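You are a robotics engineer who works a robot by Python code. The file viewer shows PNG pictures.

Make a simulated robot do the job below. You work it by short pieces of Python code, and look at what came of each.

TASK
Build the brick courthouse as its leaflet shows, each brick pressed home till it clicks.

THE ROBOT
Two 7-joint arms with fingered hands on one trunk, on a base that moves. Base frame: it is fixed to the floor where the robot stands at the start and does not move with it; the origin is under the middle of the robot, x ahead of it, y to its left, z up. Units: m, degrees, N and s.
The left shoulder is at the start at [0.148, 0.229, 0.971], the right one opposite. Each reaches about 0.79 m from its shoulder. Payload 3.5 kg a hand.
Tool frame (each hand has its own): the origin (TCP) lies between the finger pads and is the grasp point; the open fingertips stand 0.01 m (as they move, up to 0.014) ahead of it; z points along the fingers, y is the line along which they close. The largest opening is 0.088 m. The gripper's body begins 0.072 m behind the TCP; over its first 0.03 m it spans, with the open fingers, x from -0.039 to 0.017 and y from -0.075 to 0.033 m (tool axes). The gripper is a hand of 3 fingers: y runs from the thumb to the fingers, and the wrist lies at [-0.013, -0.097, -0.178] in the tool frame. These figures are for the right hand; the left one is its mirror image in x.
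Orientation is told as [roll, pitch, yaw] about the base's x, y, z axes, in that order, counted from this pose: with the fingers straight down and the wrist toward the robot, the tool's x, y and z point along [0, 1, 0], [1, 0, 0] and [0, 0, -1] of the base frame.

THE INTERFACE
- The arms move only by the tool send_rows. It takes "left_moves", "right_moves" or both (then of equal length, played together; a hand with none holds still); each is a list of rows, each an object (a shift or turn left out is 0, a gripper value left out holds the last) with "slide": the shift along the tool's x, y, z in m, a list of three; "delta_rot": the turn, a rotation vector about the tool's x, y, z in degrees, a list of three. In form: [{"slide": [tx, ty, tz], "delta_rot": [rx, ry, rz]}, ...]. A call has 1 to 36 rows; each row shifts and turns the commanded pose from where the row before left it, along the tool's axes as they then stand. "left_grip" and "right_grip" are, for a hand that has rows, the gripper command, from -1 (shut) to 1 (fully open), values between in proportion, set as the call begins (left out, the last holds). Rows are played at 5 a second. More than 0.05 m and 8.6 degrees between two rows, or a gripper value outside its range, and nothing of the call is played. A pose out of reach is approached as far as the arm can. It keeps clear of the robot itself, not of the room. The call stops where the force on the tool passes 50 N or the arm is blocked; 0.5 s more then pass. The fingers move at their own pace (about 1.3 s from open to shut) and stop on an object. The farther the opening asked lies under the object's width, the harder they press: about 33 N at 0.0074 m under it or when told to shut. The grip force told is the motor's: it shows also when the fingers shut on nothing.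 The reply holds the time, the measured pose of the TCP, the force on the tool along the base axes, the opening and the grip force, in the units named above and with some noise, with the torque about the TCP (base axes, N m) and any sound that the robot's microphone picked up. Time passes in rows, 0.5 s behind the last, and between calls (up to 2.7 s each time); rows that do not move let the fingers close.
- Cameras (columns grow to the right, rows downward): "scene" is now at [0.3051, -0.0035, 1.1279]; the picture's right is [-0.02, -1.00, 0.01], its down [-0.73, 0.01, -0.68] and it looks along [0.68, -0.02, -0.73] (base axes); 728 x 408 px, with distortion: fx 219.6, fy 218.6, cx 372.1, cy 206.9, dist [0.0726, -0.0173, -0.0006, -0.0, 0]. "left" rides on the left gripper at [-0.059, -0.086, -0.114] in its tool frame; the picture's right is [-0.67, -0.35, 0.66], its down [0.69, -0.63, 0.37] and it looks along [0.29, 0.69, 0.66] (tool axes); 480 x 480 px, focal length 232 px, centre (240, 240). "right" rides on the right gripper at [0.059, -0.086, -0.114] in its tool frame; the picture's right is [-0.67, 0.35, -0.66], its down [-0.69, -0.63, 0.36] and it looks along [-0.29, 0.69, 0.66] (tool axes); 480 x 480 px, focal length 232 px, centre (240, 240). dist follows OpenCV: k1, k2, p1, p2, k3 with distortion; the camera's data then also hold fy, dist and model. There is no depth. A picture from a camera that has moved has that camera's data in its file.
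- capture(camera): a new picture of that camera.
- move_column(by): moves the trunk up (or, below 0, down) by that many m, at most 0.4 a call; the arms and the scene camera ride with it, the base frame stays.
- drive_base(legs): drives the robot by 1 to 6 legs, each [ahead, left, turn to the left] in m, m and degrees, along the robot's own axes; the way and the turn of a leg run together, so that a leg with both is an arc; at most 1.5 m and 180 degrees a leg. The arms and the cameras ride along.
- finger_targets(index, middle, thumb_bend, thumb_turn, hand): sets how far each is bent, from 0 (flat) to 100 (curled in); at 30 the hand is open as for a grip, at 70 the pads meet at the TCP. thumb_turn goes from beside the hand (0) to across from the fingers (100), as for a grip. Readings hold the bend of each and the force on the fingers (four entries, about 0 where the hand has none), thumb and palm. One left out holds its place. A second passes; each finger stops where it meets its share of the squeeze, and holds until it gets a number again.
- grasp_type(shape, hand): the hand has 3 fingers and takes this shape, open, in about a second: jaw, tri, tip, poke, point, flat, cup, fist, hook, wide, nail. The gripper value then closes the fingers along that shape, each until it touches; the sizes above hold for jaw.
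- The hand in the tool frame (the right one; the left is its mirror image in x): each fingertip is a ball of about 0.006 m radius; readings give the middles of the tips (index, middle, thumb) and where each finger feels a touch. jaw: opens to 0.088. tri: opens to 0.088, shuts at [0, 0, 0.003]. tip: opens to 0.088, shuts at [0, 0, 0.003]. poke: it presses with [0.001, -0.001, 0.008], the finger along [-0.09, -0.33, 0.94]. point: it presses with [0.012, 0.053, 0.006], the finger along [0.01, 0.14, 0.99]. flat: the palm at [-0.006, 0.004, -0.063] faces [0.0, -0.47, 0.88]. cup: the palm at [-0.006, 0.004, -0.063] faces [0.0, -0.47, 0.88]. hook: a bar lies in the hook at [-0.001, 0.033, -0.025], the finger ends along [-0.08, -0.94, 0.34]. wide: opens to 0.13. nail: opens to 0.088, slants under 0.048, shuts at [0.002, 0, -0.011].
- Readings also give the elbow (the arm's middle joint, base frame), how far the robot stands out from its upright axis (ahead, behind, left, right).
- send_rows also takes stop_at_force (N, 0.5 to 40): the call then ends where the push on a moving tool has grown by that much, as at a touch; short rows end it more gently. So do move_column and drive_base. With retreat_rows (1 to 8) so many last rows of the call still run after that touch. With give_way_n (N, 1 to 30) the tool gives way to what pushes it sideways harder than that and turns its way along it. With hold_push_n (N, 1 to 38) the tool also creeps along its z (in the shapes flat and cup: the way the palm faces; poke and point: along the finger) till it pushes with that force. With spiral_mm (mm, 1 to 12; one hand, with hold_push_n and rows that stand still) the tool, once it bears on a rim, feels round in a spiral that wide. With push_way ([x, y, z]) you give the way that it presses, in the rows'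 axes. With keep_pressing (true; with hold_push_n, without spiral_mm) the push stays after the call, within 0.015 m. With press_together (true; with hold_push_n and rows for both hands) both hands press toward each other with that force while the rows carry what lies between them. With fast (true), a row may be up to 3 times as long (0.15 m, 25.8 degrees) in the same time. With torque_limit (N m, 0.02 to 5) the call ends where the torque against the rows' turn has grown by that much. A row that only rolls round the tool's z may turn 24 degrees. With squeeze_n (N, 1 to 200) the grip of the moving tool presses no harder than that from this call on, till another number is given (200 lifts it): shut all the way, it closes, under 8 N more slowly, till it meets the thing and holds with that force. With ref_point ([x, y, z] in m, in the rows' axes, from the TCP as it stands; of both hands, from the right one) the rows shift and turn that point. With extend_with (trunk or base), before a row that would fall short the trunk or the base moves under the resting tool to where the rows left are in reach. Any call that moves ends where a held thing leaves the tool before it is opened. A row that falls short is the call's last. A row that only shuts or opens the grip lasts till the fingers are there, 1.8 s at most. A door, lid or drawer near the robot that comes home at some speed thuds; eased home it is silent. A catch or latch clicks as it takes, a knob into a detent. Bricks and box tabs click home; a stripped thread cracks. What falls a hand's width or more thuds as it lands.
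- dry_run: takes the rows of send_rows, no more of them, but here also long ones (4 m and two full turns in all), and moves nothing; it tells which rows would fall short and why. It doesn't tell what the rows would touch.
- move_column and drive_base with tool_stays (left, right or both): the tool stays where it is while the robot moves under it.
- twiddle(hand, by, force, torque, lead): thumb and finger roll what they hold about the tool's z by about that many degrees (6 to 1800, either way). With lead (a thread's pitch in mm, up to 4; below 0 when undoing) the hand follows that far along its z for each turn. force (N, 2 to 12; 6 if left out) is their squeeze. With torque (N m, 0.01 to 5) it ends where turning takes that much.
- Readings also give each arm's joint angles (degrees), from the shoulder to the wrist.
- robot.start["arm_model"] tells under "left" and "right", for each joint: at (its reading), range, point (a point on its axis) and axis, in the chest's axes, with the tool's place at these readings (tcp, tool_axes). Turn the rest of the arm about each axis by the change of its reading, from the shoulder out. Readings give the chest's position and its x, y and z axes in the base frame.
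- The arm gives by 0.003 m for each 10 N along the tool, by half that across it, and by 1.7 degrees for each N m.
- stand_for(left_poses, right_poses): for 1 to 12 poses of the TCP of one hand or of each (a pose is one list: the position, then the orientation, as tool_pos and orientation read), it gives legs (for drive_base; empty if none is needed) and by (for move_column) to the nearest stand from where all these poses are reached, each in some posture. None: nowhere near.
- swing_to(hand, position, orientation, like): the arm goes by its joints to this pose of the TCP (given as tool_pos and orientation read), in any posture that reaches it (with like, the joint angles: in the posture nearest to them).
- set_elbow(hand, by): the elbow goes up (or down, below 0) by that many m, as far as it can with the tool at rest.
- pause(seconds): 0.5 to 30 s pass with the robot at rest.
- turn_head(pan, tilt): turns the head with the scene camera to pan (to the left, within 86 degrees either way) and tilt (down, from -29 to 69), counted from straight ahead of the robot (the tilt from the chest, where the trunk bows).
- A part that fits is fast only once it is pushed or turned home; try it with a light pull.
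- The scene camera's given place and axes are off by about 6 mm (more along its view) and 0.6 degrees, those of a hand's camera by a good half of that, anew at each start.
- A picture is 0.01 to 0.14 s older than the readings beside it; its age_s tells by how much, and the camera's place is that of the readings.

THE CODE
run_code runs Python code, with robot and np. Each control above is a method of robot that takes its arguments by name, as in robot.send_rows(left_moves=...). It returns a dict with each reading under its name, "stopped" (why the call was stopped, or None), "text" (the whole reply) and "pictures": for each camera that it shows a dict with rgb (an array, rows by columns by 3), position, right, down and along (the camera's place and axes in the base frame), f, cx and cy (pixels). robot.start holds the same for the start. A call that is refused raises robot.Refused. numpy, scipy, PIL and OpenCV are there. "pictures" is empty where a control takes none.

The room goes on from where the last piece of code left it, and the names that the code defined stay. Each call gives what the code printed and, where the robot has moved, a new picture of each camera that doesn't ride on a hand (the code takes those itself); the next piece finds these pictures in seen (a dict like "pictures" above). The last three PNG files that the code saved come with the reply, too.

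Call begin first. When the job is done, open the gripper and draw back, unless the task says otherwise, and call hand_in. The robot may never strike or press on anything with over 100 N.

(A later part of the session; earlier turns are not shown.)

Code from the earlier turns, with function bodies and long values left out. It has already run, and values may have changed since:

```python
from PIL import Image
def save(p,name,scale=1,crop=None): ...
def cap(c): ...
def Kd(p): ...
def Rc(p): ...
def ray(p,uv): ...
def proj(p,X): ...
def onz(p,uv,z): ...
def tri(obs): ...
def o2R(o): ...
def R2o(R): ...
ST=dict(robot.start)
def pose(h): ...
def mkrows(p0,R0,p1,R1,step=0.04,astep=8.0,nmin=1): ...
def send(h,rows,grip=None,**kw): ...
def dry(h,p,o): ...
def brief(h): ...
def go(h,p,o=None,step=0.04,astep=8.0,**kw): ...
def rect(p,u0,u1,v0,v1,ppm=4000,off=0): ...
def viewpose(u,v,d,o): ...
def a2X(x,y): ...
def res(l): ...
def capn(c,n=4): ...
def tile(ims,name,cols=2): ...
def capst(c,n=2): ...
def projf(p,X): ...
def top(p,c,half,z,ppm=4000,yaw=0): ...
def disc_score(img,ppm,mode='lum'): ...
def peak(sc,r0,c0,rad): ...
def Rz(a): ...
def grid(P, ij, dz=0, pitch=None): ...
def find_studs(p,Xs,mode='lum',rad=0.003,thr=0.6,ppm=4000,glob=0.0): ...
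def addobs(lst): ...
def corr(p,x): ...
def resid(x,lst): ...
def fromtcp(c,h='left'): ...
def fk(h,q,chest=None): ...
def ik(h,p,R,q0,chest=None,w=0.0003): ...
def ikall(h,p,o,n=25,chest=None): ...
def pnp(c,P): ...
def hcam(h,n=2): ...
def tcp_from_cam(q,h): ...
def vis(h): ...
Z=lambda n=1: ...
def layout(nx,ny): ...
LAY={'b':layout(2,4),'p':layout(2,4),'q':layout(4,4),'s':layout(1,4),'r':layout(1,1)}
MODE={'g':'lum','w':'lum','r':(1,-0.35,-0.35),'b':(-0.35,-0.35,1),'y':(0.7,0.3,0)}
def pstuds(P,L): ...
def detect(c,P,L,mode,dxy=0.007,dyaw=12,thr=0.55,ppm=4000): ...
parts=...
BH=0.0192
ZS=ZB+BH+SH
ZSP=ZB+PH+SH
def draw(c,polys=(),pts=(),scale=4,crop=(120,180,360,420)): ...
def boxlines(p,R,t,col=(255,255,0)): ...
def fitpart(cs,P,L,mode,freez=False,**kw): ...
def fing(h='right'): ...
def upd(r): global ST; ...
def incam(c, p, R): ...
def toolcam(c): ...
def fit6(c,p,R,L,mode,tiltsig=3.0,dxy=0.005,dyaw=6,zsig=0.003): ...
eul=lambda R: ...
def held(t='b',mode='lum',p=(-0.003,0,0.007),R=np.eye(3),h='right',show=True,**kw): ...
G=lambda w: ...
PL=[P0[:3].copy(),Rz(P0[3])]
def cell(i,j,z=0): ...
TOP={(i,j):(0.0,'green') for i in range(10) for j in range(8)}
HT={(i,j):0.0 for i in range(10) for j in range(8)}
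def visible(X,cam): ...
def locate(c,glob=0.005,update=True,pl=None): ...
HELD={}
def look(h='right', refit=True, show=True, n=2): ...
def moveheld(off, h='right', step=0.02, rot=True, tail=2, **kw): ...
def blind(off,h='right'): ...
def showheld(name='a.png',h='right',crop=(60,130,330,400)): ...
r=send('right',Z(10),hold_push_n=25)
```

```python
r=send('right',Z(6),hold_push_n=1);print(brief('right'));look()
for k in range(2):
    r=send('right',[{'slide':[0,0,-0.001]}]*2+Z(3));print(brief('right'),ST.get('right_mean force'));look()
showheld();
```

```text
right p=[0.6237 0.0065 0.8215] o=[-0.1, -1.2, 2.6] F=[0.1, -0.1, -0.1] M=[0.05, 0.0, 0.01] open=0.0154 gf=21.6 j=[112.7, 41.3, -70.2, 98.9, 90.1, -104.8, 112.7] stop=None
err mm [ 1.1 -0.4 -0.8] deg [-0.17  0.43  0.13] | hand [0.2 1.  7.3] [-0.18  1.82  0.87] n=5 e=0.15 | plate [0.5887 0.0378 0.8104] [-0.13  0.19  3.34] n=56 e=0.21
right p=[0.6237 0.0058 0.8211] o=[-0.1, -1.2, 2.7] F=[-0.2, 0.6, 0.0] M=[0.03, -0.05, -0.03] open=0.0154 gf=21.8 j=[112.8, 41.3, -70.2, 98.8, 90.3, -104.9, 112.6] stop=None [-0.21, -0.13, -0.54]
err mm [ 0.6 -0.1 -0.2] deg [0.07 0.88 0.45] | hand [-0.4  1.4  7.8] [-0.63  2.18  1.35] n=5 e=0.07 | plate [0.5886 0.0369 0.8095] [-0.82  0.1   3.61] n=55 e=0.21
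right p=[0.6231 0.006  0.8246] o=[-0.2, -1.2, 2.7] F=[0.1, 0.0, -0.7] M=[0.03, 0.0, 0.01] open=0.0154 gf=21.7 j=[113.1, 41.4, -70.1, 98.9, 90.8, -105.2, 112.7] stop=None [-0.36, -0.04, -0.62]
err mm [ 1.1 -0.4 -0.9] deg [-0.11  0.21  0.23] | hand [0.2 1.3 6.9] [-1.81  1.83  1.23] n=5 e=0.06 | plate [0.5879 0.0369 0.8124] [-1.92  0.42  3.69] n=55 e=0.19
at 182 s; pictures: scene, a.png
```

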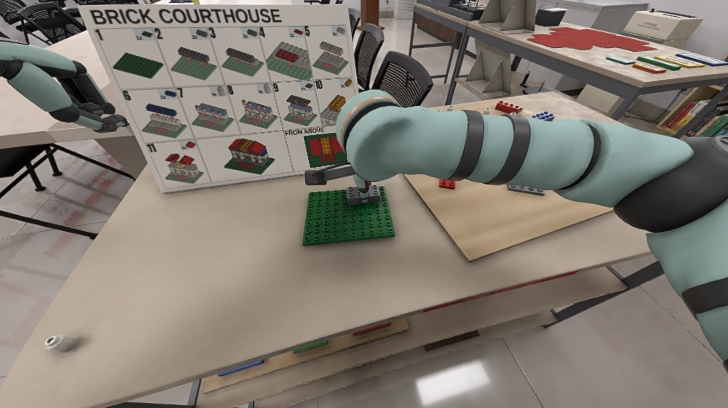

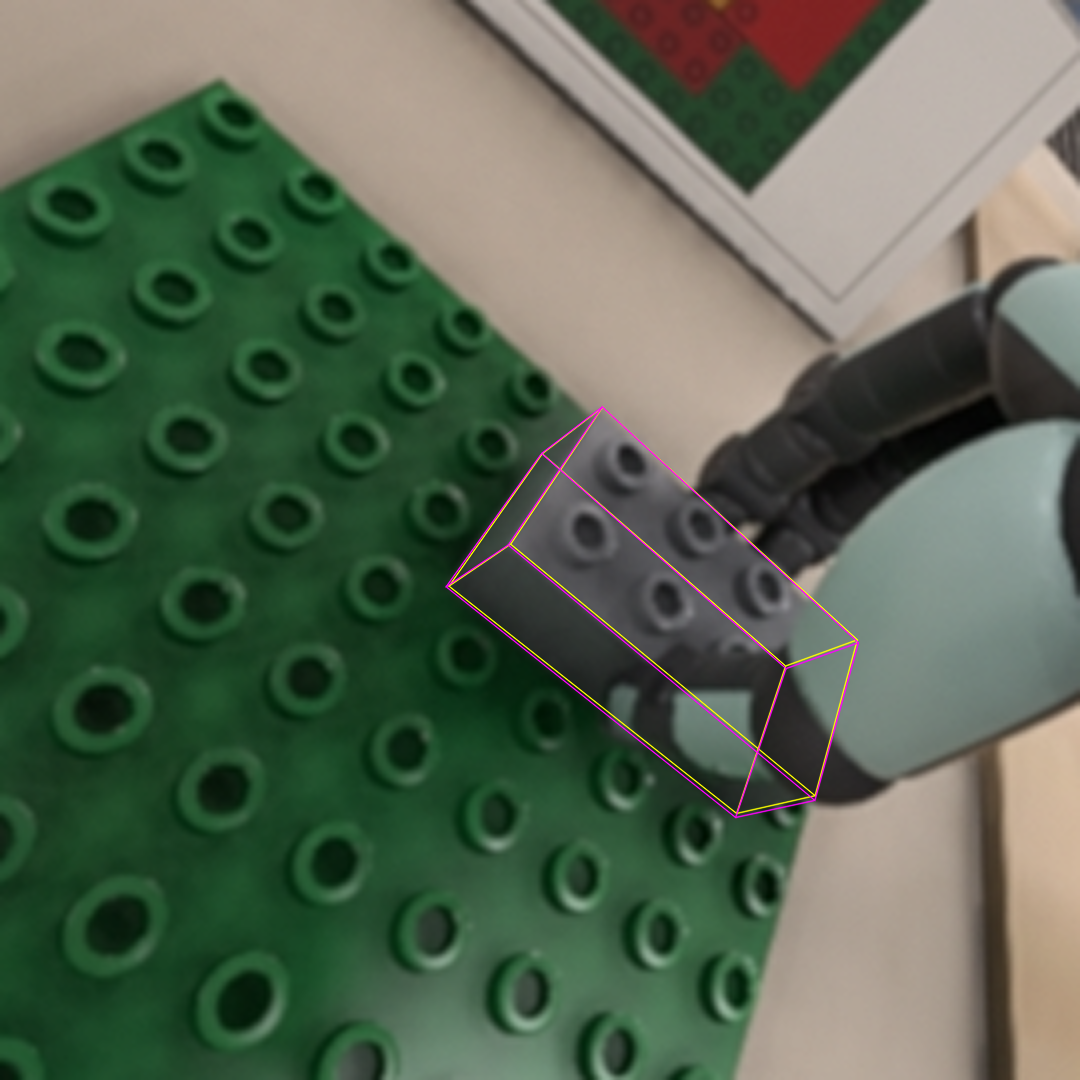

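```python
r=send('right',Z(8),hold_push_n=3);print(brief('right'))
r=send('right',Z(5),grip=G(0.05));print(brief('right'))
send('right',[{'slide':[0,0,-0.01]}]*4)
V=[]
for p,o in[([0.62,-0.04,0.87],[0,0,3]),([0.60,-0.02,0.87],[0,0,60]),([0.64,0.0,0.875],[0,0,95])]:
    go('right',p,o);send('right',Z(2));V.append(hcam('right',3))
def addpart(t,mode,i0,i1,j0,j1,z):
    for i in range(i0,i1+1):
        for j in range(j0,j1+1): TOP[i,j]=(z,mode);HT[i,j]=z
for i in range(5,9):
    for j in(5,6): TOP[i,j]=None;HT[i,j]=BH
Q=[]
for c in V:
    pl=locate(c);q=incam(c,pl[0],pl[1]);Q.append(q);r6=fit6(q,cell(6.5,5.5,BH),np.eye(3),LAY['b'],'lum')
    print(pl[0],eul(pl[1]),pl[2:],(r6[0]-cell(6.5,5.5,BH))*1000,eul(r6[1]),r6[2:], q['position'])
print(fitpart(Q,[*cell(6.5,5.5,BH),0],LAY['b'],'lum',True),cell(6.5,5.5,BH))
tile([draw(q,boxlines(cell(6.5,5.5,BH),np.eye(3),'b'),scale=5,crop=(int(u-60),int(v-60),int(u+60),int(v+60))) for q in Q for u,v in[projf(q,cell(6.5,5.5,0.01))]],'a.png',3)
```

```text
right p=[0.623  0.0071 0.822 ] o=[0.0, -1.3, 2.8] F=[-0.8, -0.6, 2.7] M=[0.0, -0.04, 0.04] open=0.0154 gf=22.1 j=[112.6, 41.3, -70.2, 98.8, 89.9, -104.7, 112.5] stop=None
right p=[0.6236 0.0062 0.8205] o=[-0.2, -1.1, 2.8] F=[-0.5, 0.2, -0.1] M=[0.0, -0.02, 0.02] open=0.0504 gf=0.1 j=[112.6, 41.3, -70.3, 99.0, 90.1, -104.8, 112.7] stop=None
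[0.5866 0.0375 0.8094] [0.01 0.29 3.39] (43, 0.1851528987420493) [0.1766 0.1227 0.3788] [0.37 0.84 0.09] (8, 0.04834364832833651) [-0.0594 -0.0182  0.1713]
[0.5871 0.0372 0.8111] [-0.03 -0.    3.41] (54, 0.28237306760379727) [ 0.3435 -0.031   0.088 ] [0.22 0.57 0.27] (8, 0.16596355580689165) [-0.0886 -0.0978  0.1756]
[0.5849 0.0383 0.8094] [0.03 0.07 3.61] (62, 0.21076974374911778) [ 0.2574 -0.6217  1.1051] [-0.13  0.95 -0.06] (8, 0.09154669713117797) [-0.0059 -0.1303  0.1782]
(array([ 0.0325, -0.0319,  0.0191, -0.0311]), [8, 8, 8], 0.12413539507882475) [ 0.032  -0.032   0.0192]
at 194 s; pictures: scene, a.png
```

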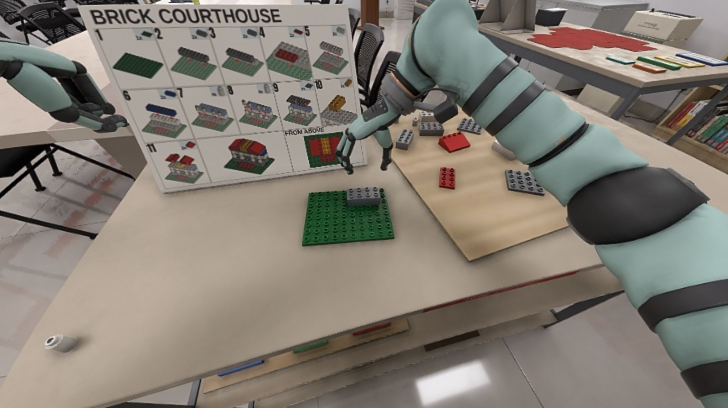

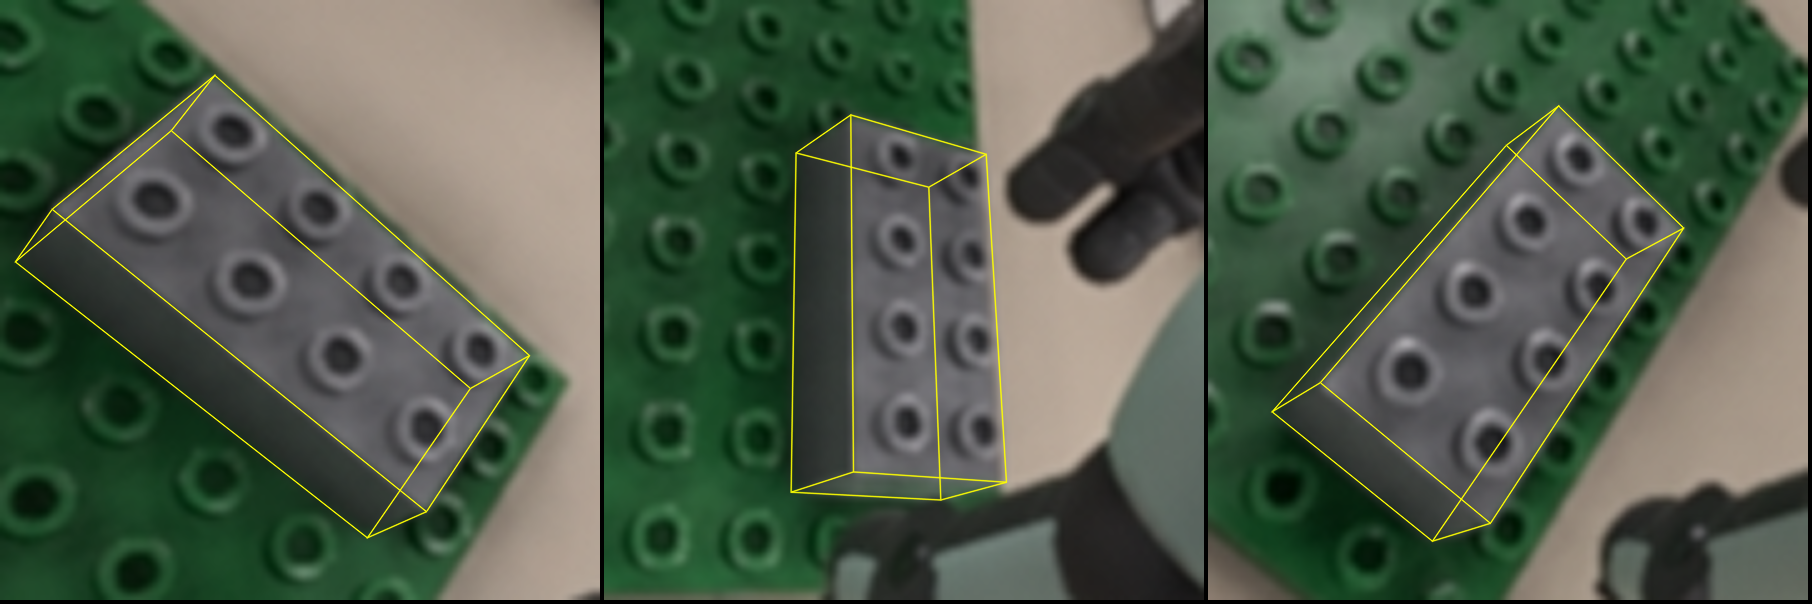

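```python
H=HELD['right'];q=incam(H['c'],H['pl'][0],H['pl'][1])
Xs=LAY['b']+cell(6.5,5.5,BH)
for nm,qq in[('held',q)]+[(str(i),Q[i]) for i in range(3)]:
    o=find_studs(qq,Xs,'lum',0.002,0.5);print(nm,[(a[0],tuple(((a[3]-Xs[a[0]])[:2]*1000).round(2)),round(float(a[2]),2)) for a in o])
for mode in('green','lum','max'):
    Xg=np.array([cell(*k) for k,v in TOP.items() if v is not None and visible(cell(*k),q['position'])])
    o=find_studs(q,Xg,mode,0.002,0.6);d=np.array([(a[3]-Xg[a[0]])[:2]*1000 for a in o]);print(mode,len(o),np.median(d,0),d.std(0))
img,X=top(q,cell(5.5,4.5),0.05,BH,8000);img2,X=top(q,cell(4.5,3.5),0.05,0,8000)
tile([np.clip(img*1.8,0,255).astype(np.uint8),np.clip(img2*2.0,0,255).astype(np.uint8)],'a.png')
```

```text
held [(2, (np.float64(0.41), np.float64(0.03)), 0.96), (3, (np.float64(0.3), np.float64(-0.13)), 0.93), (5, (np.float64(0.26), np.float64(0.2)), 0.94), (6, (np.float64(0.26), np.float64(0.14)), 0.95), (7, (np.float64(0.1), np.float64(-0.03)), 0.94)]
0 [(0, (np.float64(0.39), np.float64(-0.01)), 0.97), (1, (np.float64(0.45), np.float64(0.06)), 0.97), (2, (np.float64(0.45), np.float64(0.1)), 0.97), (3, (np.float64(0.5), np.float64(0.14)), 0.98), (4, (np.float64(0.29), np.float64(0.1)), 0.97), (5, (np.float64(0.31), np.float64(0.11)), 0.96), (6, (np.float64(0.34), np.float64(0.19)), 0.96), (7, (np.float64(0.44), np.float64(0.13)), 0.98)]
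1 [(0, (np.float64(0.46), np.float64(-0.07)), 0.96), (1, (np.float64(0.37), np.float64(0.03)), 0.96), (2, (np.float64(0.53), np.float64(0.03)), 0.96), (3, (np.float64(0.64), np.float64(-0.0)), 0.91), (4, (np.float64(0.44), np.float64(-0.1)), 0.97), (5, (np.float64(0.46), np.float64(0.03)), 0.96), (6, (np.float64(0.28), np.float64(0.28)), 0.92), (7, (np.float64(0.08), np.float64(0.01)), 0.91)]
2 [(0, (np.float64(0.46), np.float64(-0.01)), 0.97), (1, (np.float64(0.56), np.float64(0.19)), 0.96), (2, (np.float64(0.51), np.float64(0.22)), 0.96), (3, (np.float64(0.44), np.float64(0.18)), 0.95), (4, (np.float64(0.52), np.float64(-0.17)), 0.97), (5, (np.float64(0.52), np.float64(-0.09)), 0.95), (6, (np.float64(0.59), np.float64(-0.08)), 0.95), (7, (np.float64(0.53), np.float64(0.22)), 0.95)]
green 57 [-0.0027 -0.0048] [0.0726 0.0996]
lum 56 [-0.0036  0.0072] [0.2217 0.249 ]
max 57 [-0.0126  0.0165] [0.1493 0.1763]
at 194 s; pictures: a.png
```

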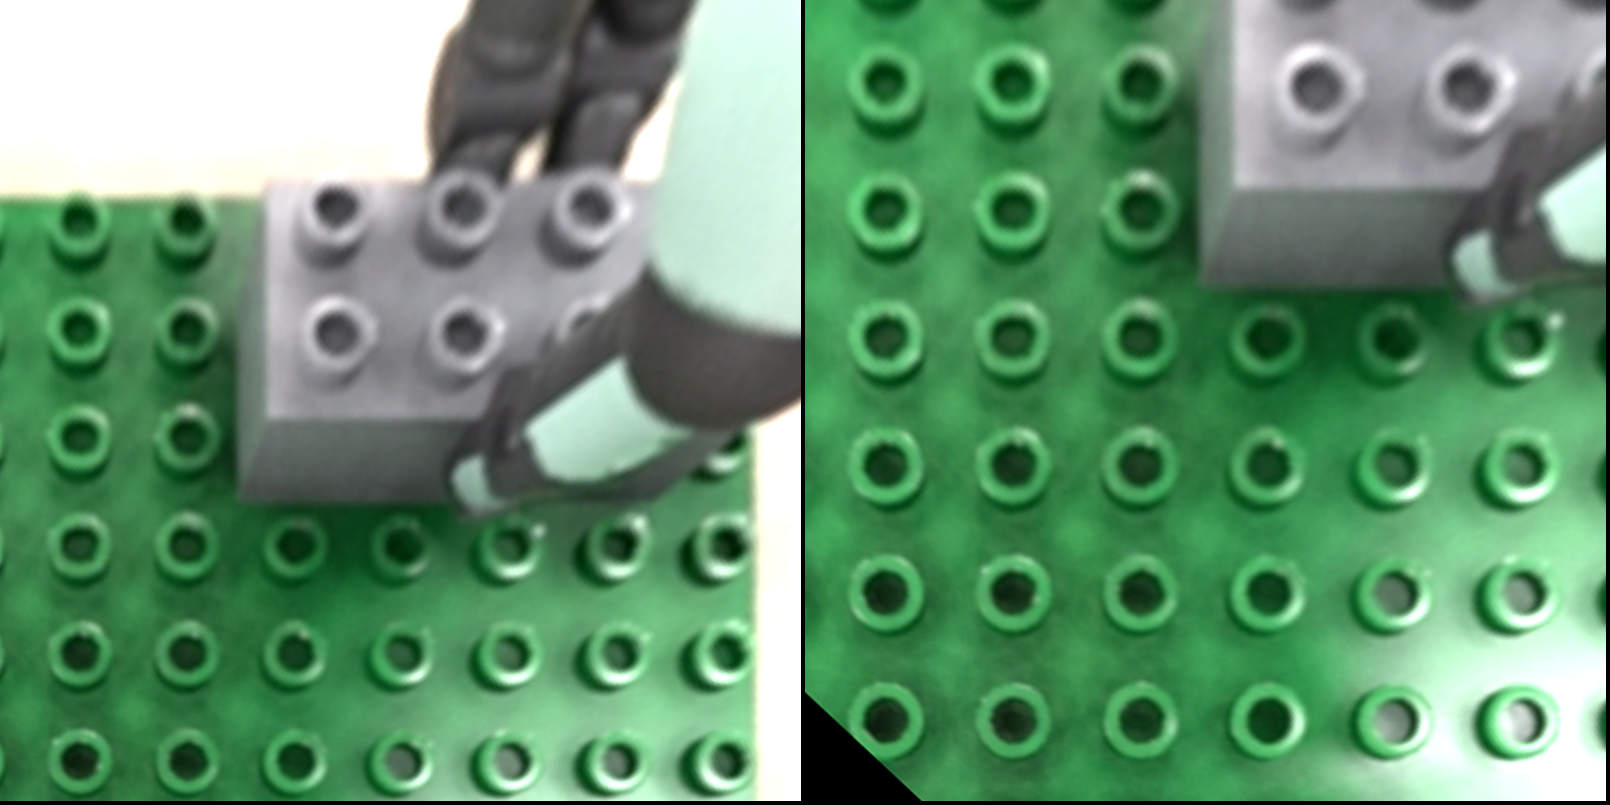

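```python
def plpt(x): return PL[0]+PL[1]@np.array(x)
def plyaw(): return float(eul(PL[1])[2])
go('right',plpt(cell(6.5,5.5,BH+0.03)),[0,0,plyaw()]);send('right',Z(2),grip=G(0.002),squeeze_n=10);print(brief('right'),fing())
go('right',plpt(cell(6.5,5.5,BH+0.012)),[0,0,plyaw()])
for f in(8,20,36):
    r=send('right',Z(8),hold_push_n=f);print(brief('right'),fing())
send('right',[{'slide':[0,0,-0.01]}]*5)
go('right',[0.62,-0.04,0.87],[0,0,3],grip=G(0.05));send('right',Z(2));c=hcam('right',3);pl=locate(c);q=incam(c,pl[0],pl[1])
print(pl[0],eul(pl[1]),fitpart([q],[*cell(6.5,5.5,BH),0],LAY['b'],'lum'))
```

```text
right p=[0.6197 0.0069 0.8584] o=[0.1, -0.4, 3.7] F=[-0.8, 0.3, 0.5] M=[0.0, 0.01, 0.04] open=0.0015 gf=0.0 j=[118.3, 42.8, -70.8, 97.6, 96.6, -104.5, 110.5] stop=None ff=[0.0, 0.0, 0.0, 0.0, 0.0, 0.1] tips=[[0.0042, 0.0065, 0.0037], [-0.0095, 0.0068, 0.0031], [0.0, -0.0073, 0.003]] touch=None
right p=[0.6184 0.0098 0.8399] o=[0.3, 0.1, 3.7] F=[1.5, 1.1, 5.7] M=[0.05, -0.07, -0.01] open=0.0024 gf=0.1 j=[116.4, 42.2, -71.6, 98.2, 94.3, -103.3, 111.1] stop=None ff=[5.5, 0.3, 0.1, 0.0, 0.1, 0.0] tips=[[0.0044, 0.0071, 0.0029], [-0.0095, 0.0068, 0.0031], [0.0003, -0.0081, 0.0027]] touch=[[0.0072, 0.0075, 0.0094], None, None]
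   >> heard: click
right p=[0.6196 0.0099 0.8394] o=[0.3, -0.3, 3.6] F=[1.3, 0.5, 18.2] M=[0.11, -0.09, -0.01] open=0.0023 gf=0.0 j=[116.1, 42.0, -71.6, 97.9, 93.7, -103.1, 111.0] stop=None ff=[16.8, 1.0, 0.1, 0.1, 0.7, 0.0] tips=[[0.0049, 0.0061, 0.0024], [-0.0084, 0.0064, 0.0032], [0.0003, -0.0081, 0.0027]] touch=[[0.0085, 0.0078, 0.0085], [-0.0091, 0.0048, 0.0089], [0.0028, -0.0107, 0.0097]]
right p=[0.6192 0.0104 0.8382] o=[0.4, -0.7, 3.6] F=[6.0, 0.6, 32.4] M=[0.24, -0.22, -0.04] open=0.0044 gf=9.0 j=[115.8, 41.9, -71.7, 98.0, 92.7, -102.7, 111.1] stop=None ff=[31.3, 0.0, 0.0, 0.1, 7.8, 0.1] tips=[[0.005, 0.0056, 0.0021], [-0.0092, 0.0048, 0.0021], [-0.0009, -0.008, 0.0026]] touch=[[0.0065, 0.0062, 0.0092], None, [-0.0002, -0.0103, 0.0084]]
   >> stopped in row 4 (right hand): the held thing left the tool; the commanded pose is now the measured one
[0.5906 0.0373 0.8105] [-0.13  0.1   3.61] (array([ 0.0319, -0.0319,  0.0192,  0.1105]), [8], 0.07927458215239074)
at 209 s; pictures: scene
```

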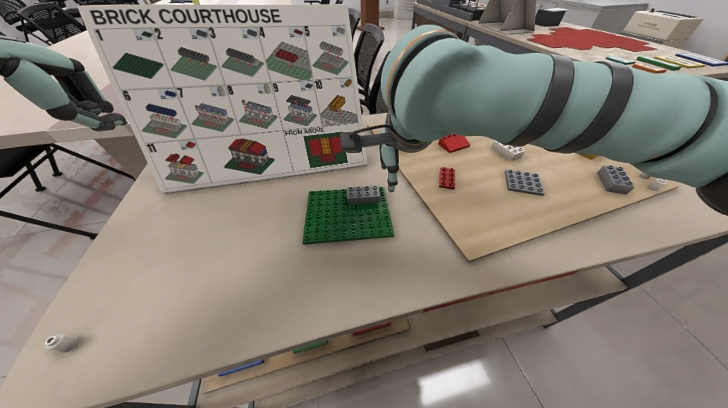

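```python
addpart('b','lum',5,8,5,6,BH)
go('right',[0.62,-0.30,0.95],[0,0,3])
upd(robot.turn_head(pan=0,tilt=69));D1=cap('scene');save(D1,'a.png',2.2);print({k:v for k,v in D1.items() if k!='rgb'})
```

```text
{'position': array([0.2425, 0.0001, 1.0847]), 'right': array([ 0.0007, -1.    , -0.0003]), 'down': array([-0.9986, -0.0007,  0.053 ]), 'along': array([-0.053 ,  0.0003, -0.9986]), 'f': 219.6, 'cx': 372.1, 'cy': 206.9, 'fy': 218.6, 'dist': array([ 0.0726, -0.0173, -0.0006, -0.    ,  0.    ]), 'model': 'radial', 'age_s': 0.113}
at 213 s; pictures: scene, a.png
```

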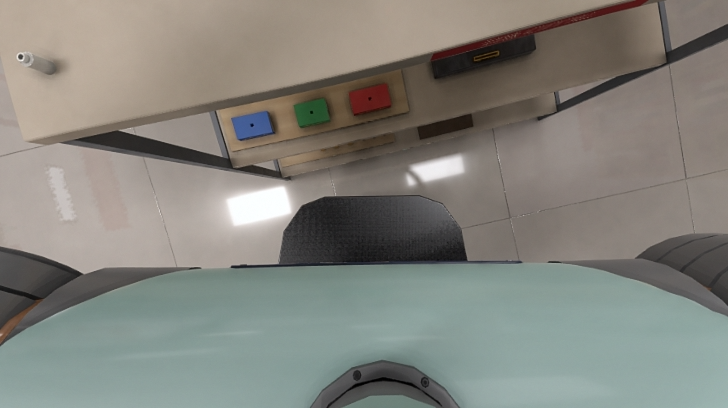

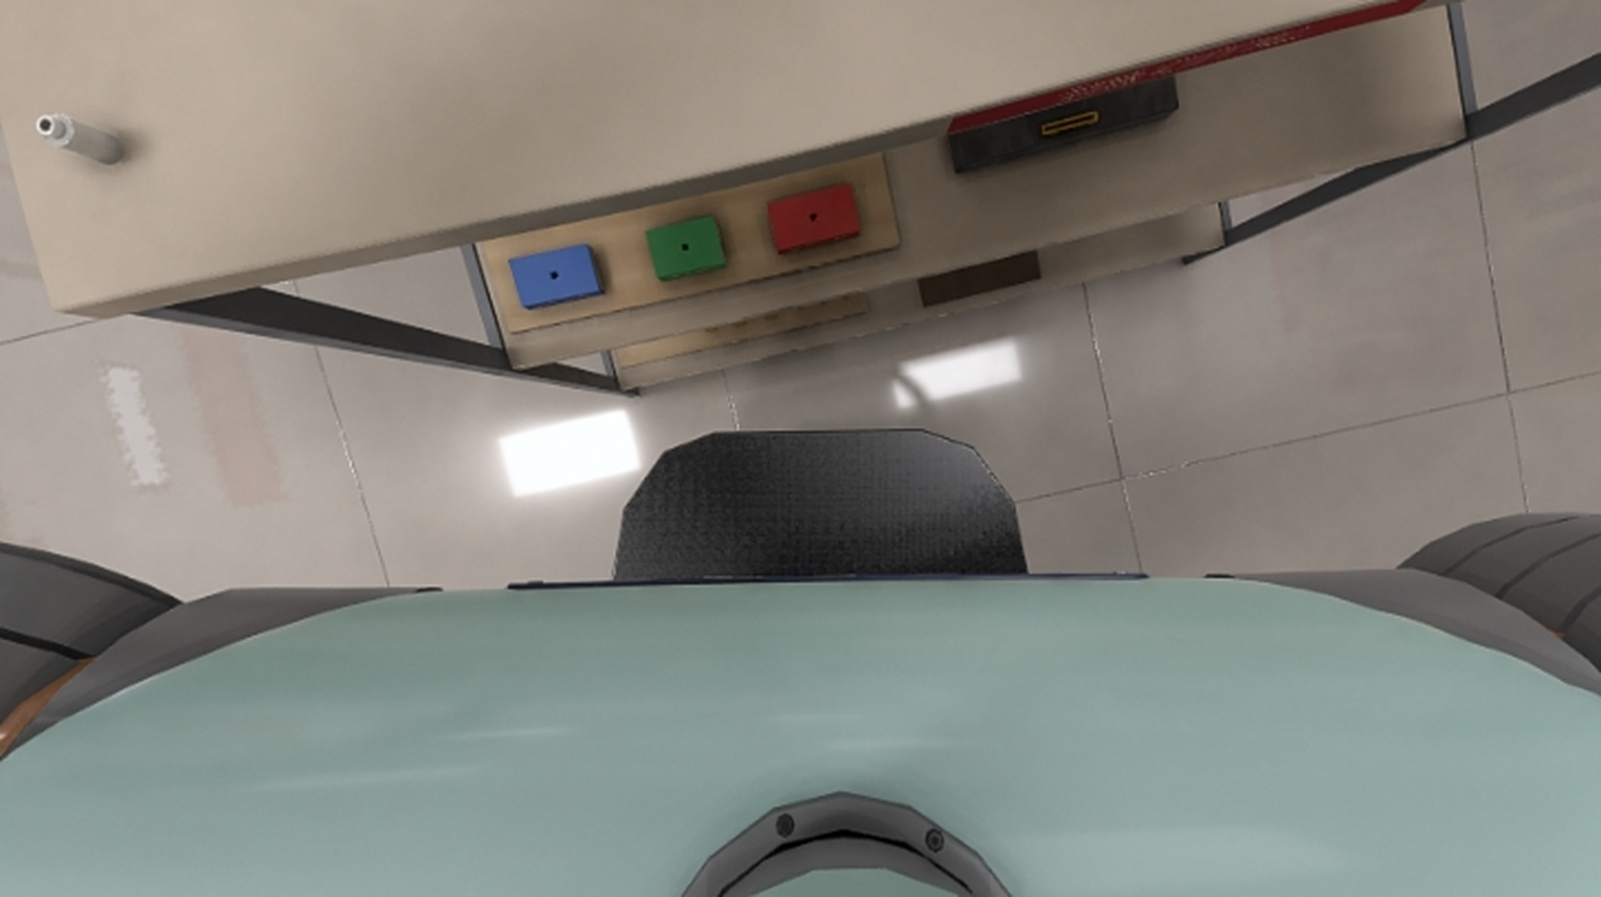

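```python
for uv,z in[((55,308),0.803),((940,118),0.803),((1420,0),0.803),((635,393),0),((1185,263),0),((513,368),0.48),((1465,140),0.48)]:print(uv,onz(D1,np.array(uv)/2.2,z))
for z in(0.2,0.3,0.45,0.6):print(z,[onz(D1,np.array(uv)/2.2,z)[:2] for uv in[(715,433),(925,430),(622,510),(1015,500)]])
print(ST['stands out'])
far=[[0.937,-0.097,0.825,0,0,0],[0.99,-0.262,0.825,0,0,0],[0.99,-0.44,0.825,0,0,0]]
for f in far:print(f,robot.stand_for(right_poses=[f])['text'])
print(robot.stand_for(right_poses=far+[[0.6,0.03,0.85,0,0,3]])['text'])
# look back at the robot's base with the right hand camera
go('right',[0.55,-0.42,0.98],[0,40,40]);c=hcam('right',1);save(c,'r.png',2)
```

```text
(55, 308) [0.3061 0.4086 0.803 ]
(940, 118) [ 0.4124 -0.0659  0.803 ]
(1420, 0) [ 0.4645 -0.311   0.803 ]
(635, 393) [0.3227 0.4061 0.    ]
(1185, 263) [ 0.594  -0.7742  0.    ]
(513, 368) [0.3161 0.3699 0.48  ]
(1465, 140) [ 0.5679 -0.7284  0.48  ]
0.2 [array([0.2361, 0.1893]), array([ 0.2418, -0.1934]), array([0.0947, 0.3588]), array([ 0.1136, -0.3573])]
0.3 [array([0.2368, 0.1679]), array([ 0.2419, -0.1715]), array([0.1114, 0.3182]), array([ 0.1282, -0.3169])]
0.45 [array([0.2379, 0.1358]), array([ 0.242 , -0.1387]), array([0.1364, 0.2574]), array([ 0.15  , -0.2563])]
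0.6 [array([0.239 , 0.1038]), array([ 0.2421, -0.1059]), array([0.1615, 0.1966]), array([ 0.1719, -0.1957])]
[0.679, 0.246, 0.566, 0.549]
[0.937, -0.097, 0.825, 0, 0, 0] legs: [[0.15, -0.075, 0.0], [0.0, 0.0, 15.0]]
by: 0.0
[0.99, -0.262, 0.825, 0, 0, 0] legs: [[0.15, -0.375, 0.0], [0.0, 0.0, 60.0]]
by: 0.0
[0.99, -0.44, 0.825, 0, 0, 0] legs: [[0.15, -0.3, 0.0], [0.0, 0.0, 30.0]]
by: 0.0
legs: [[0.15, -0.375, 0.0], [0.0, 0.0, 60.0]]
by: 0.0
at 215 s; pictures: scene, r.png
```

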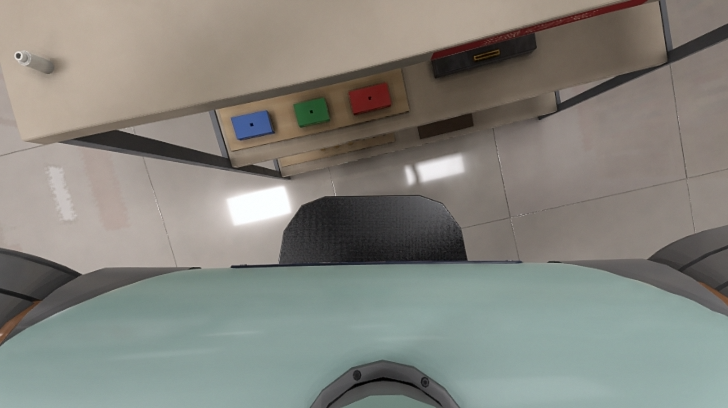

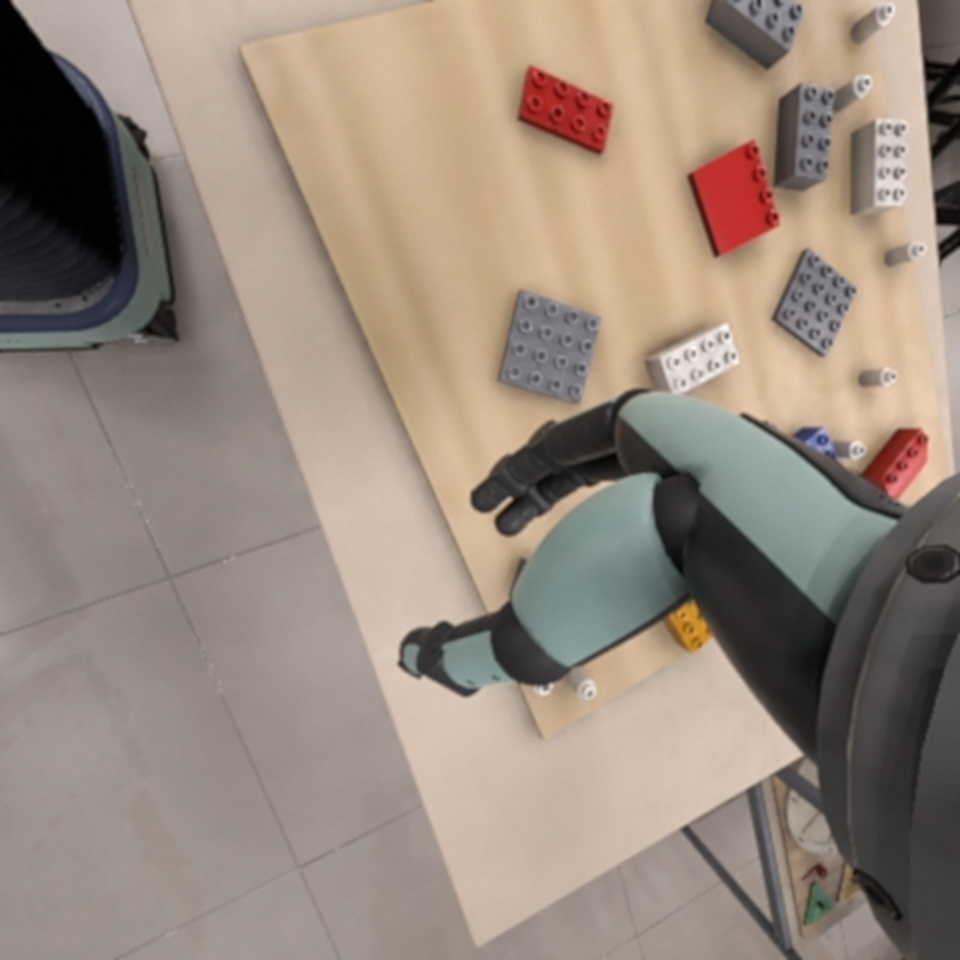

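```python
for uv in[(178,338),(148,155),(175,280)]:print([onz(c,np.array(uv)/2,z) for z in(0.0,0.1,0.2)])
cp0=np.array([0.0968,0,0.9522]);cR0=np.array([[0.9118,0,-0.4107],[0,1,0],[0.4107,0,0.9118]]).T
def chest_at(b): return Rz(b[2])@cp0+[b[0],b[1],0],Rz(b[2])@cR0
def reach(p,yaw,b,q0=(110,55,-55,70,105,-90,55)):
    q,e,m=ik('right',np.array(p),o2R([0,0,yaw]),q0,chest_at(b),w=0.003)
    return (round(q[3]) if e<0.002 else -round(e*1000)),round(m)
T={'G2':([0.878,-0.18,0.86],-3),'G1':([0.83,-0.103,0.86],-23),'G4':([0.65,-0.505,0.86],-22),'W1':([0.958,-0.197,0.86],3),'B1':([0.87,-0.434,0.86],30),'B2':([0.9,-0.497,0.86],27),'R3':([0.995,-0.26,0.86],5),'S2':([0.988,-0.44,0.86],35),'R6':([0.665,-0.58,0.86],0),'pl0':([0.59,0.07,0.9],3),'pl90':([0.59,0.07,0.86],93)}
for d,l,a in[(0,0,0),(0.1,-0.05,12.6),(0.1,-0.15,12.6),(0.1,-0.25,12.6),(0.1,-0.4,12.6)]:
    b=np.r_[Rz(12.6)[:2,:2]@[d,l],a];print(d,l,b,{k:reach(v[0],v[1],b) for k,v in T.items()})
```

```text
[array([ 0.2069, -0.1794,  0.    ]), array([ 0.2344, -0.1967,  0.1   ]), array([ 0.262 , -0.2139,  0.2   ])]
[array([0.2055, 0.1661, 0.    ]), array([0.2331, 0.118 , 0.1   ]), array([0.2608, 0.0698, 0.2   ])]
[array([ 0.218 , -0.0657,  0.    ]), array([ 0.2446, -0.0931,  0.1   ]), array([ 0.2711, -0.1205,  0.2   ])]
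0 0 [0. 0. 0.] {'G2': (-30, 9), 'G1': (-10, 10), 'G4': (82, 56), 'W1': (-91, 9), 'B1': (-74, 9), 'B2': (-110, 9), 'R3': (-122, 9), 'S2': (-164, 9), 'R6': (50, 48), 'pl0': (90, 42), 'pl90': (74, 43)}
0.1 -0.05 [ 0.1085 -0.027  12.6   ] {'G2': (83, 61), 'G1': (91, 50), 'G4': (114, 7), 'W1': (50, 48), 'B1': (46, 44), 'B2': (-17, 9), 'R3': (-5, 10), 'S2': (-60, 9), 'R6': (88, 12), 'pl0': (120, 24), 'pl90': (115, 29)}
0.1 -0.15 [ 0.1303 -0.1246 12.6   ] {'G2': (85, 59), 'G1': (84, 40), 'G4': (133, 8), 'W1': (56, 54), 'B1': (74, 54), 'B2': (54, 52), 'R3': (38, 36), 'S2': (-20, 9), 'R6': (113, 5), 'pl0': (101, 24), 'pl90': (104, 40)}
0.1 -0.25 [ 0.1521 -0.2222 12.6   ] {'G2': (80, 56), 'G1': (70, 36), 'G4': (144, 0), 'W1': (53, 51), 'B1': (90, 54), 'B2': (77, 57), 'R3': (44, 42), 'S2': (37, 35), 'R6': (132, 5), 'pl0': (76, 25), 'pl90': (86, 41)}
0.1 -0.4 [ 0.1848 -0.3686 12.6   ] {'G2': (56, 45), 'G1': (-7, 10), 'G4': (-24, 0), 'W1': (15, 13), 'B1': (101, 43), 'B2': (94, 50), 'R3': (22, 20), 'S2': (60, 58), 'R6': (-15, 0), 'pl0': (-30, 0), 'pl90': (31, 10)}
at 215 s; pictures: none, as the robot has not moved
```

```python
go('right',[0.55,-0.32,0.98],[0,0,5])
r=upd(robot.drive_base(legs=[[0,0,12.6],[0,-0.22,0],[0.07,0,0]]));print(r['stopped'],ST['robot x, y, heading'],brief('right'),brief('left'))
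D2=cap('scene');save(D2,'a.png',2.2)
```

```text
None [0.1164, -0.1949, 12.3] right p=[ 0.7206 -0.3937  0.9813] o=[-0.1, -0.2, 17.3] F=[-0.3, -0.5, -0.4] M=[0.03, -0.04, 0.02] open=0.0491 gf=0.1 j=[122.1, 102.9, -66.0, 112.9, 123.8, -95.2, 65.5] stop=None left p=[0.5965 0.2161 0.9802] o=[-0.3, -0.1, 12.8] F=[0.0, 0.3, 0.5] M=[-0.02, 0.0, 0.0] open=0.0805 gf=0.1 j=[151.4, 99.2, -99.0, 113.6, -114.3, 91.5, -160.9] stop=None
at 220 s; pictures: scene, a.png
```

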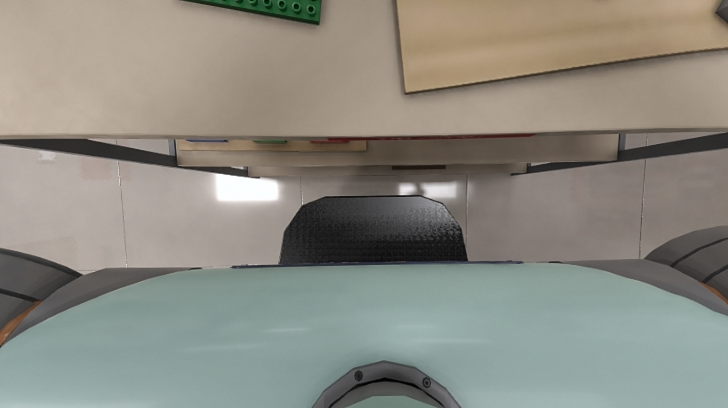

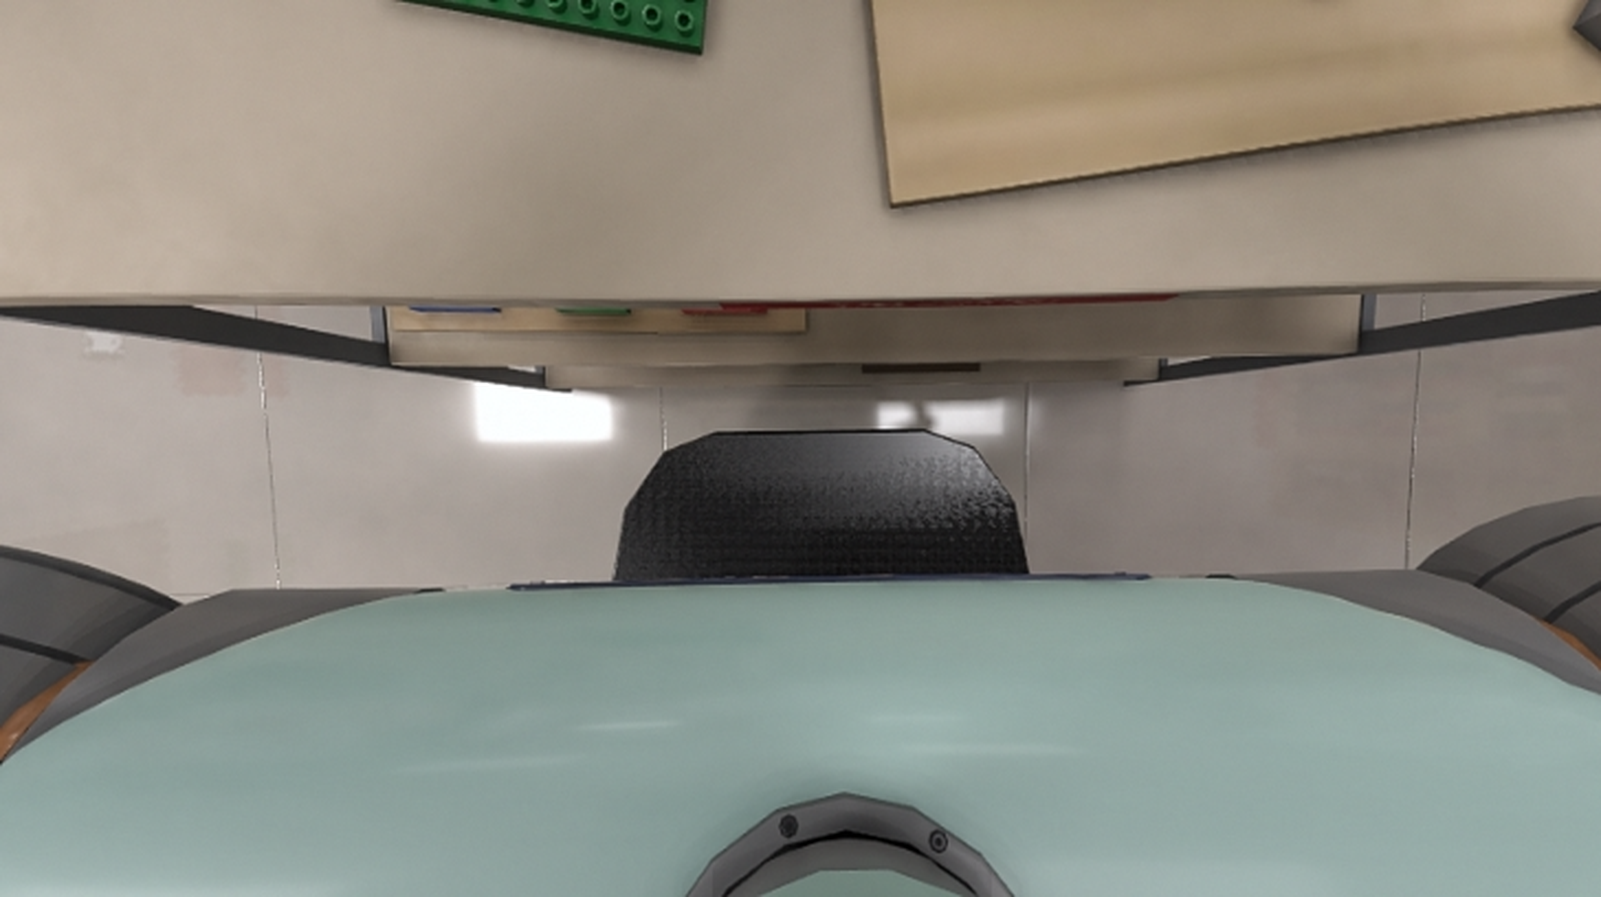

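```python
r=upd(robot.drive_base(legs=[[0.03,0,0]]));print(r['stopped'],ST['robot x, y, heading'])
upd(robot.turn_head(pan=20,tilt=30))
print(brief('left'))
t=dry('left',[0.60,0.22,0.87],[0,0,-70]);print(t)
for q,m in ikall('left',[0.60,0.22,0.87],[0,0,-70]):print('  ',q.round(),round(m),fk('left',q)[2][3])
```

```text
None [0.1467, -0.1907, 12.3]
left p=[0.6262 0.2226 0.98  ] o=[-0.3, 0.0, 12.9] F=[0.6, 0.6, -0.8] M=[0.03, -0.03, 0.01] open=0.0805 gf=0.1 j=[151.4, 99.1, -99.0, 113.5, -114.3, 91.5, -161.0] stop=None
left hand would fall short: row 3, 4, 5, 6, 7, 8, 9, 10, 11 (row 3: joint 1, 7 at its end (1 is at the shoulder); short by 0.009 m and 8.0 degrees; another posture of the arm reaches the last pose; with extend_with the robot looks for a place from which the rows are in reach)
left fingertips at the last pose, as now bent (base frame): [[0.595, 0.22, 0.918], [0.607, 0.227, 0.919], [0.591, 0.199, 0.886]]
   [  65.   83.  -15.   98.  153. -108.  -12.] 11 [0.3198 0.3651 0.9339]
   [-21. 127.  42.  92. -48.  78.  85.] 20 [0.2935 0.3268 1.0801]
   [148.  11. 124. 100.  27. 137. -23.] 22 [0.5119 0.0429 1.11  ]
   [-59. 123.  89.  91. 164. -85. -39.] 0 [0.293  0.3441 1.0384]
   [ 148.   11.  123.  100.  -48. -138.  -98.] 22 [0.5133 0.042  1.1071]
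   [ 93.  97. -57. 100. -73.  89.  96.] 44 [0.2977 0.3624 1.0118]
   [  -3.  141.    9.   93. -161.  -73.  -71.] 3 [0.3086 0.2794 1.1383]
at 223 s; pictures: scene
```

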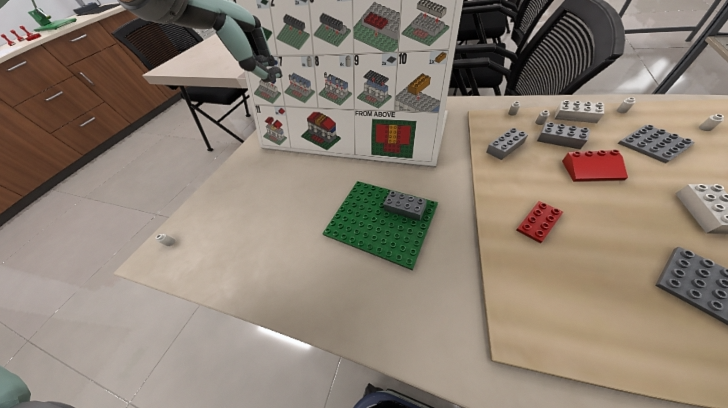

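```python
go('left',[0.52,0.27,1.04],[0,0,20]);print(brief('left'))
q,e,m=ik('left',np.array([0.53,0.25,1.04]),o2R([0,0,-60]),[110,100,-70,100,-73,89,110],w=0.003);print(q,e,m)
try:
    r=upd(robot.swing_to(hand='left',position=[0.53,0.25,1.04],orientation=[0,0,-60],like=q.tolist()));print(brief('left'),ST['left_elbow'])
    print(dry('left',[0.60,0.22,0.87],[0,0,-70]))
except robot.Refused as ex: print('refused',ex)
```

```text
>> left hand out of reach, approached as far as the arm can: row 4 (row 4: joint 1, 7 at its end (1 is at the shoulder); short by 0.034 m and 2.0 degrees)
left p=[0.5489 0.257  1.0239] o=[-0.2, -0.4, 18.3] F=[-0.3, -0.2, 0.2] M=[0.03, 0.0, -0.01] open=0.0805 gf=0.1 j=[158.6, 110.2, -92.8, 116.9, -120.7, 112.0, -172.6] stop=None
[108.4498 104.3517 -45.9179  91.7704 -83.8899 120.41    99.8906] 2.1721438769537495e-05 42.64828301873581
left p=[0.53   0.2502 1.0407] o=[-0.2, 0.2, -60.0] F=[-0.7, 0.3, 0.8] M=[0.01, 0.0, 0.01] open=0.0805 gf=0.1 j=[112.8, 105.1, -49.8, 91.9, -83.8, 121.1, 99.5] stop=None [0.2573, 0.3571, 1.0499]
every row is in reach
left fingertips at the last pose, as now bent (base frame): [[0.594, 0.222, 0.918], [0.606, 0.228, 0.919], [0.591, 0.2, 0.886]]
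at 229 s; pictures: scene
```

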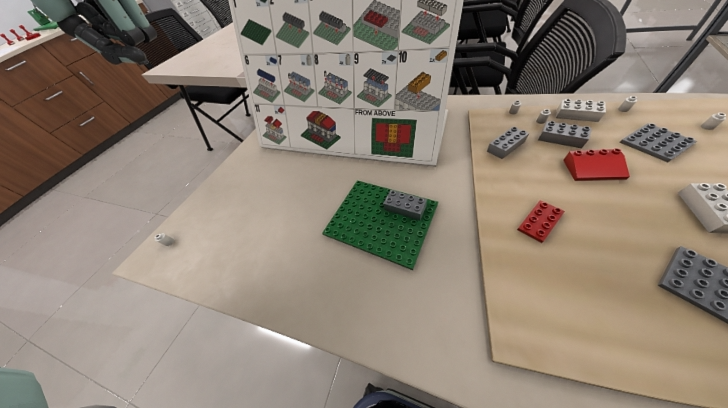

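```python
go('left',[0.60,0.22,0.85],[0,0,-65]);send('left',Z(2));print(brief('left'),ST['left_elbow'])
cl=hcam('left',3);pl=locate(cl,glob=0.007,update=False);print(pl[0],eul(pl[1]),pl[2:]);save(cl,'l.png',2)
def hover(name,yaw,z=0.858,w=0.05,h='right',dxy=0.007):
    t,m,P=parts[name]
    p,R=pose(h)
    if np.linalg.norm(p[:2]-P[:2])>0.02:
        if p[2]<0.90: go(h,[p[0],p[1],0.91])
        t_=dry(h,[P[0],P[1],0.91],[0,0,yaw])
        if 'every' not in t_: print(t_);return None
        go(h,[P[0],P[1],0.91],[0,0,yaw],grip=G(w))
    go(h,[P[0],P[1],z],[0,0,yaw],step=0.025,grip=G(w));send(h,Z(2))
    c=hcam(h);P=list(P);r=fitpart([c],P,LAY[t],MODE[m],dxy=dxy);print(name,r,brief(h))
    if r[0] is not None: parts[name]=(t,m,list(r[0]))
    return c
for k,P in dict(G1=[0.829,-0.1035,ZS,66.6],G2=[0.876,-0.181,ZS,-3.2],W1=[0.955,-0.197,ZS,2.7],W2=[0.772,-0.3453,ZS,-68.7],G4=[0.6516,-0.5052,ZS,68.3],Y=[0.7608,-0.542,ZS,29.8],B1=[0.870,-0.435,ZS,-59],B2=[0.90,-0.4975,ZS,26.5],S1=[0.8255,-0.2224,ZS,23.8],S2=[0.981,-0.441,ZS,-50],Q1=[0.658,-0.3317,ZSP,-18.2],Q2=[0.899,-0.301,ZSP,-30],RP=[0.678,-0.1775,ZSP,74.3]).items(): parts[k]=(*parts[k][:2],P)
c=hover('G2',-3);P=parts['G2'][2]
Image.fromarray(draw(c,boxlines(np.array(P[:3]),Rz(P[3]),'b'),crop=(80,140,360,420))).save('a.png')
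```

```text
left p=[0.6012 0.2203 0.849 ] o=[0.0, -0.3, -64.9] F=[-0.2, -0.5, -0.4] M=[0.04, 0.01, -0.02] open=0.0805 gf=0.1 j=[90.2, 100.1, -57.9, 103.5, -70.3, 81.0, 102.4] stop=None [0.2855, 0.3619, 1.0101]
[0.5913 0.0381 0.8099] [-0.18  0.16  3.74] (70, 0.16851097020315733)
G2 (array([ 0.8757, -0.181 ,  0.8305, -3.5248]), [7], 0.08415673049876378) right p=[ 0.8745 -0.1841  0.8587] o=[0.2, 0.2, -3.2] F=[0.0, 0.5, 0.7] M=[0.01, -0.01, 0.0] open=0.0491 gf=0.0 j=[119.3, 56.4, -78.5, 85.2, 96.9, -96.8, 102.5] stop=None
at 236 s; pictures: scene, l.png, a.png
```

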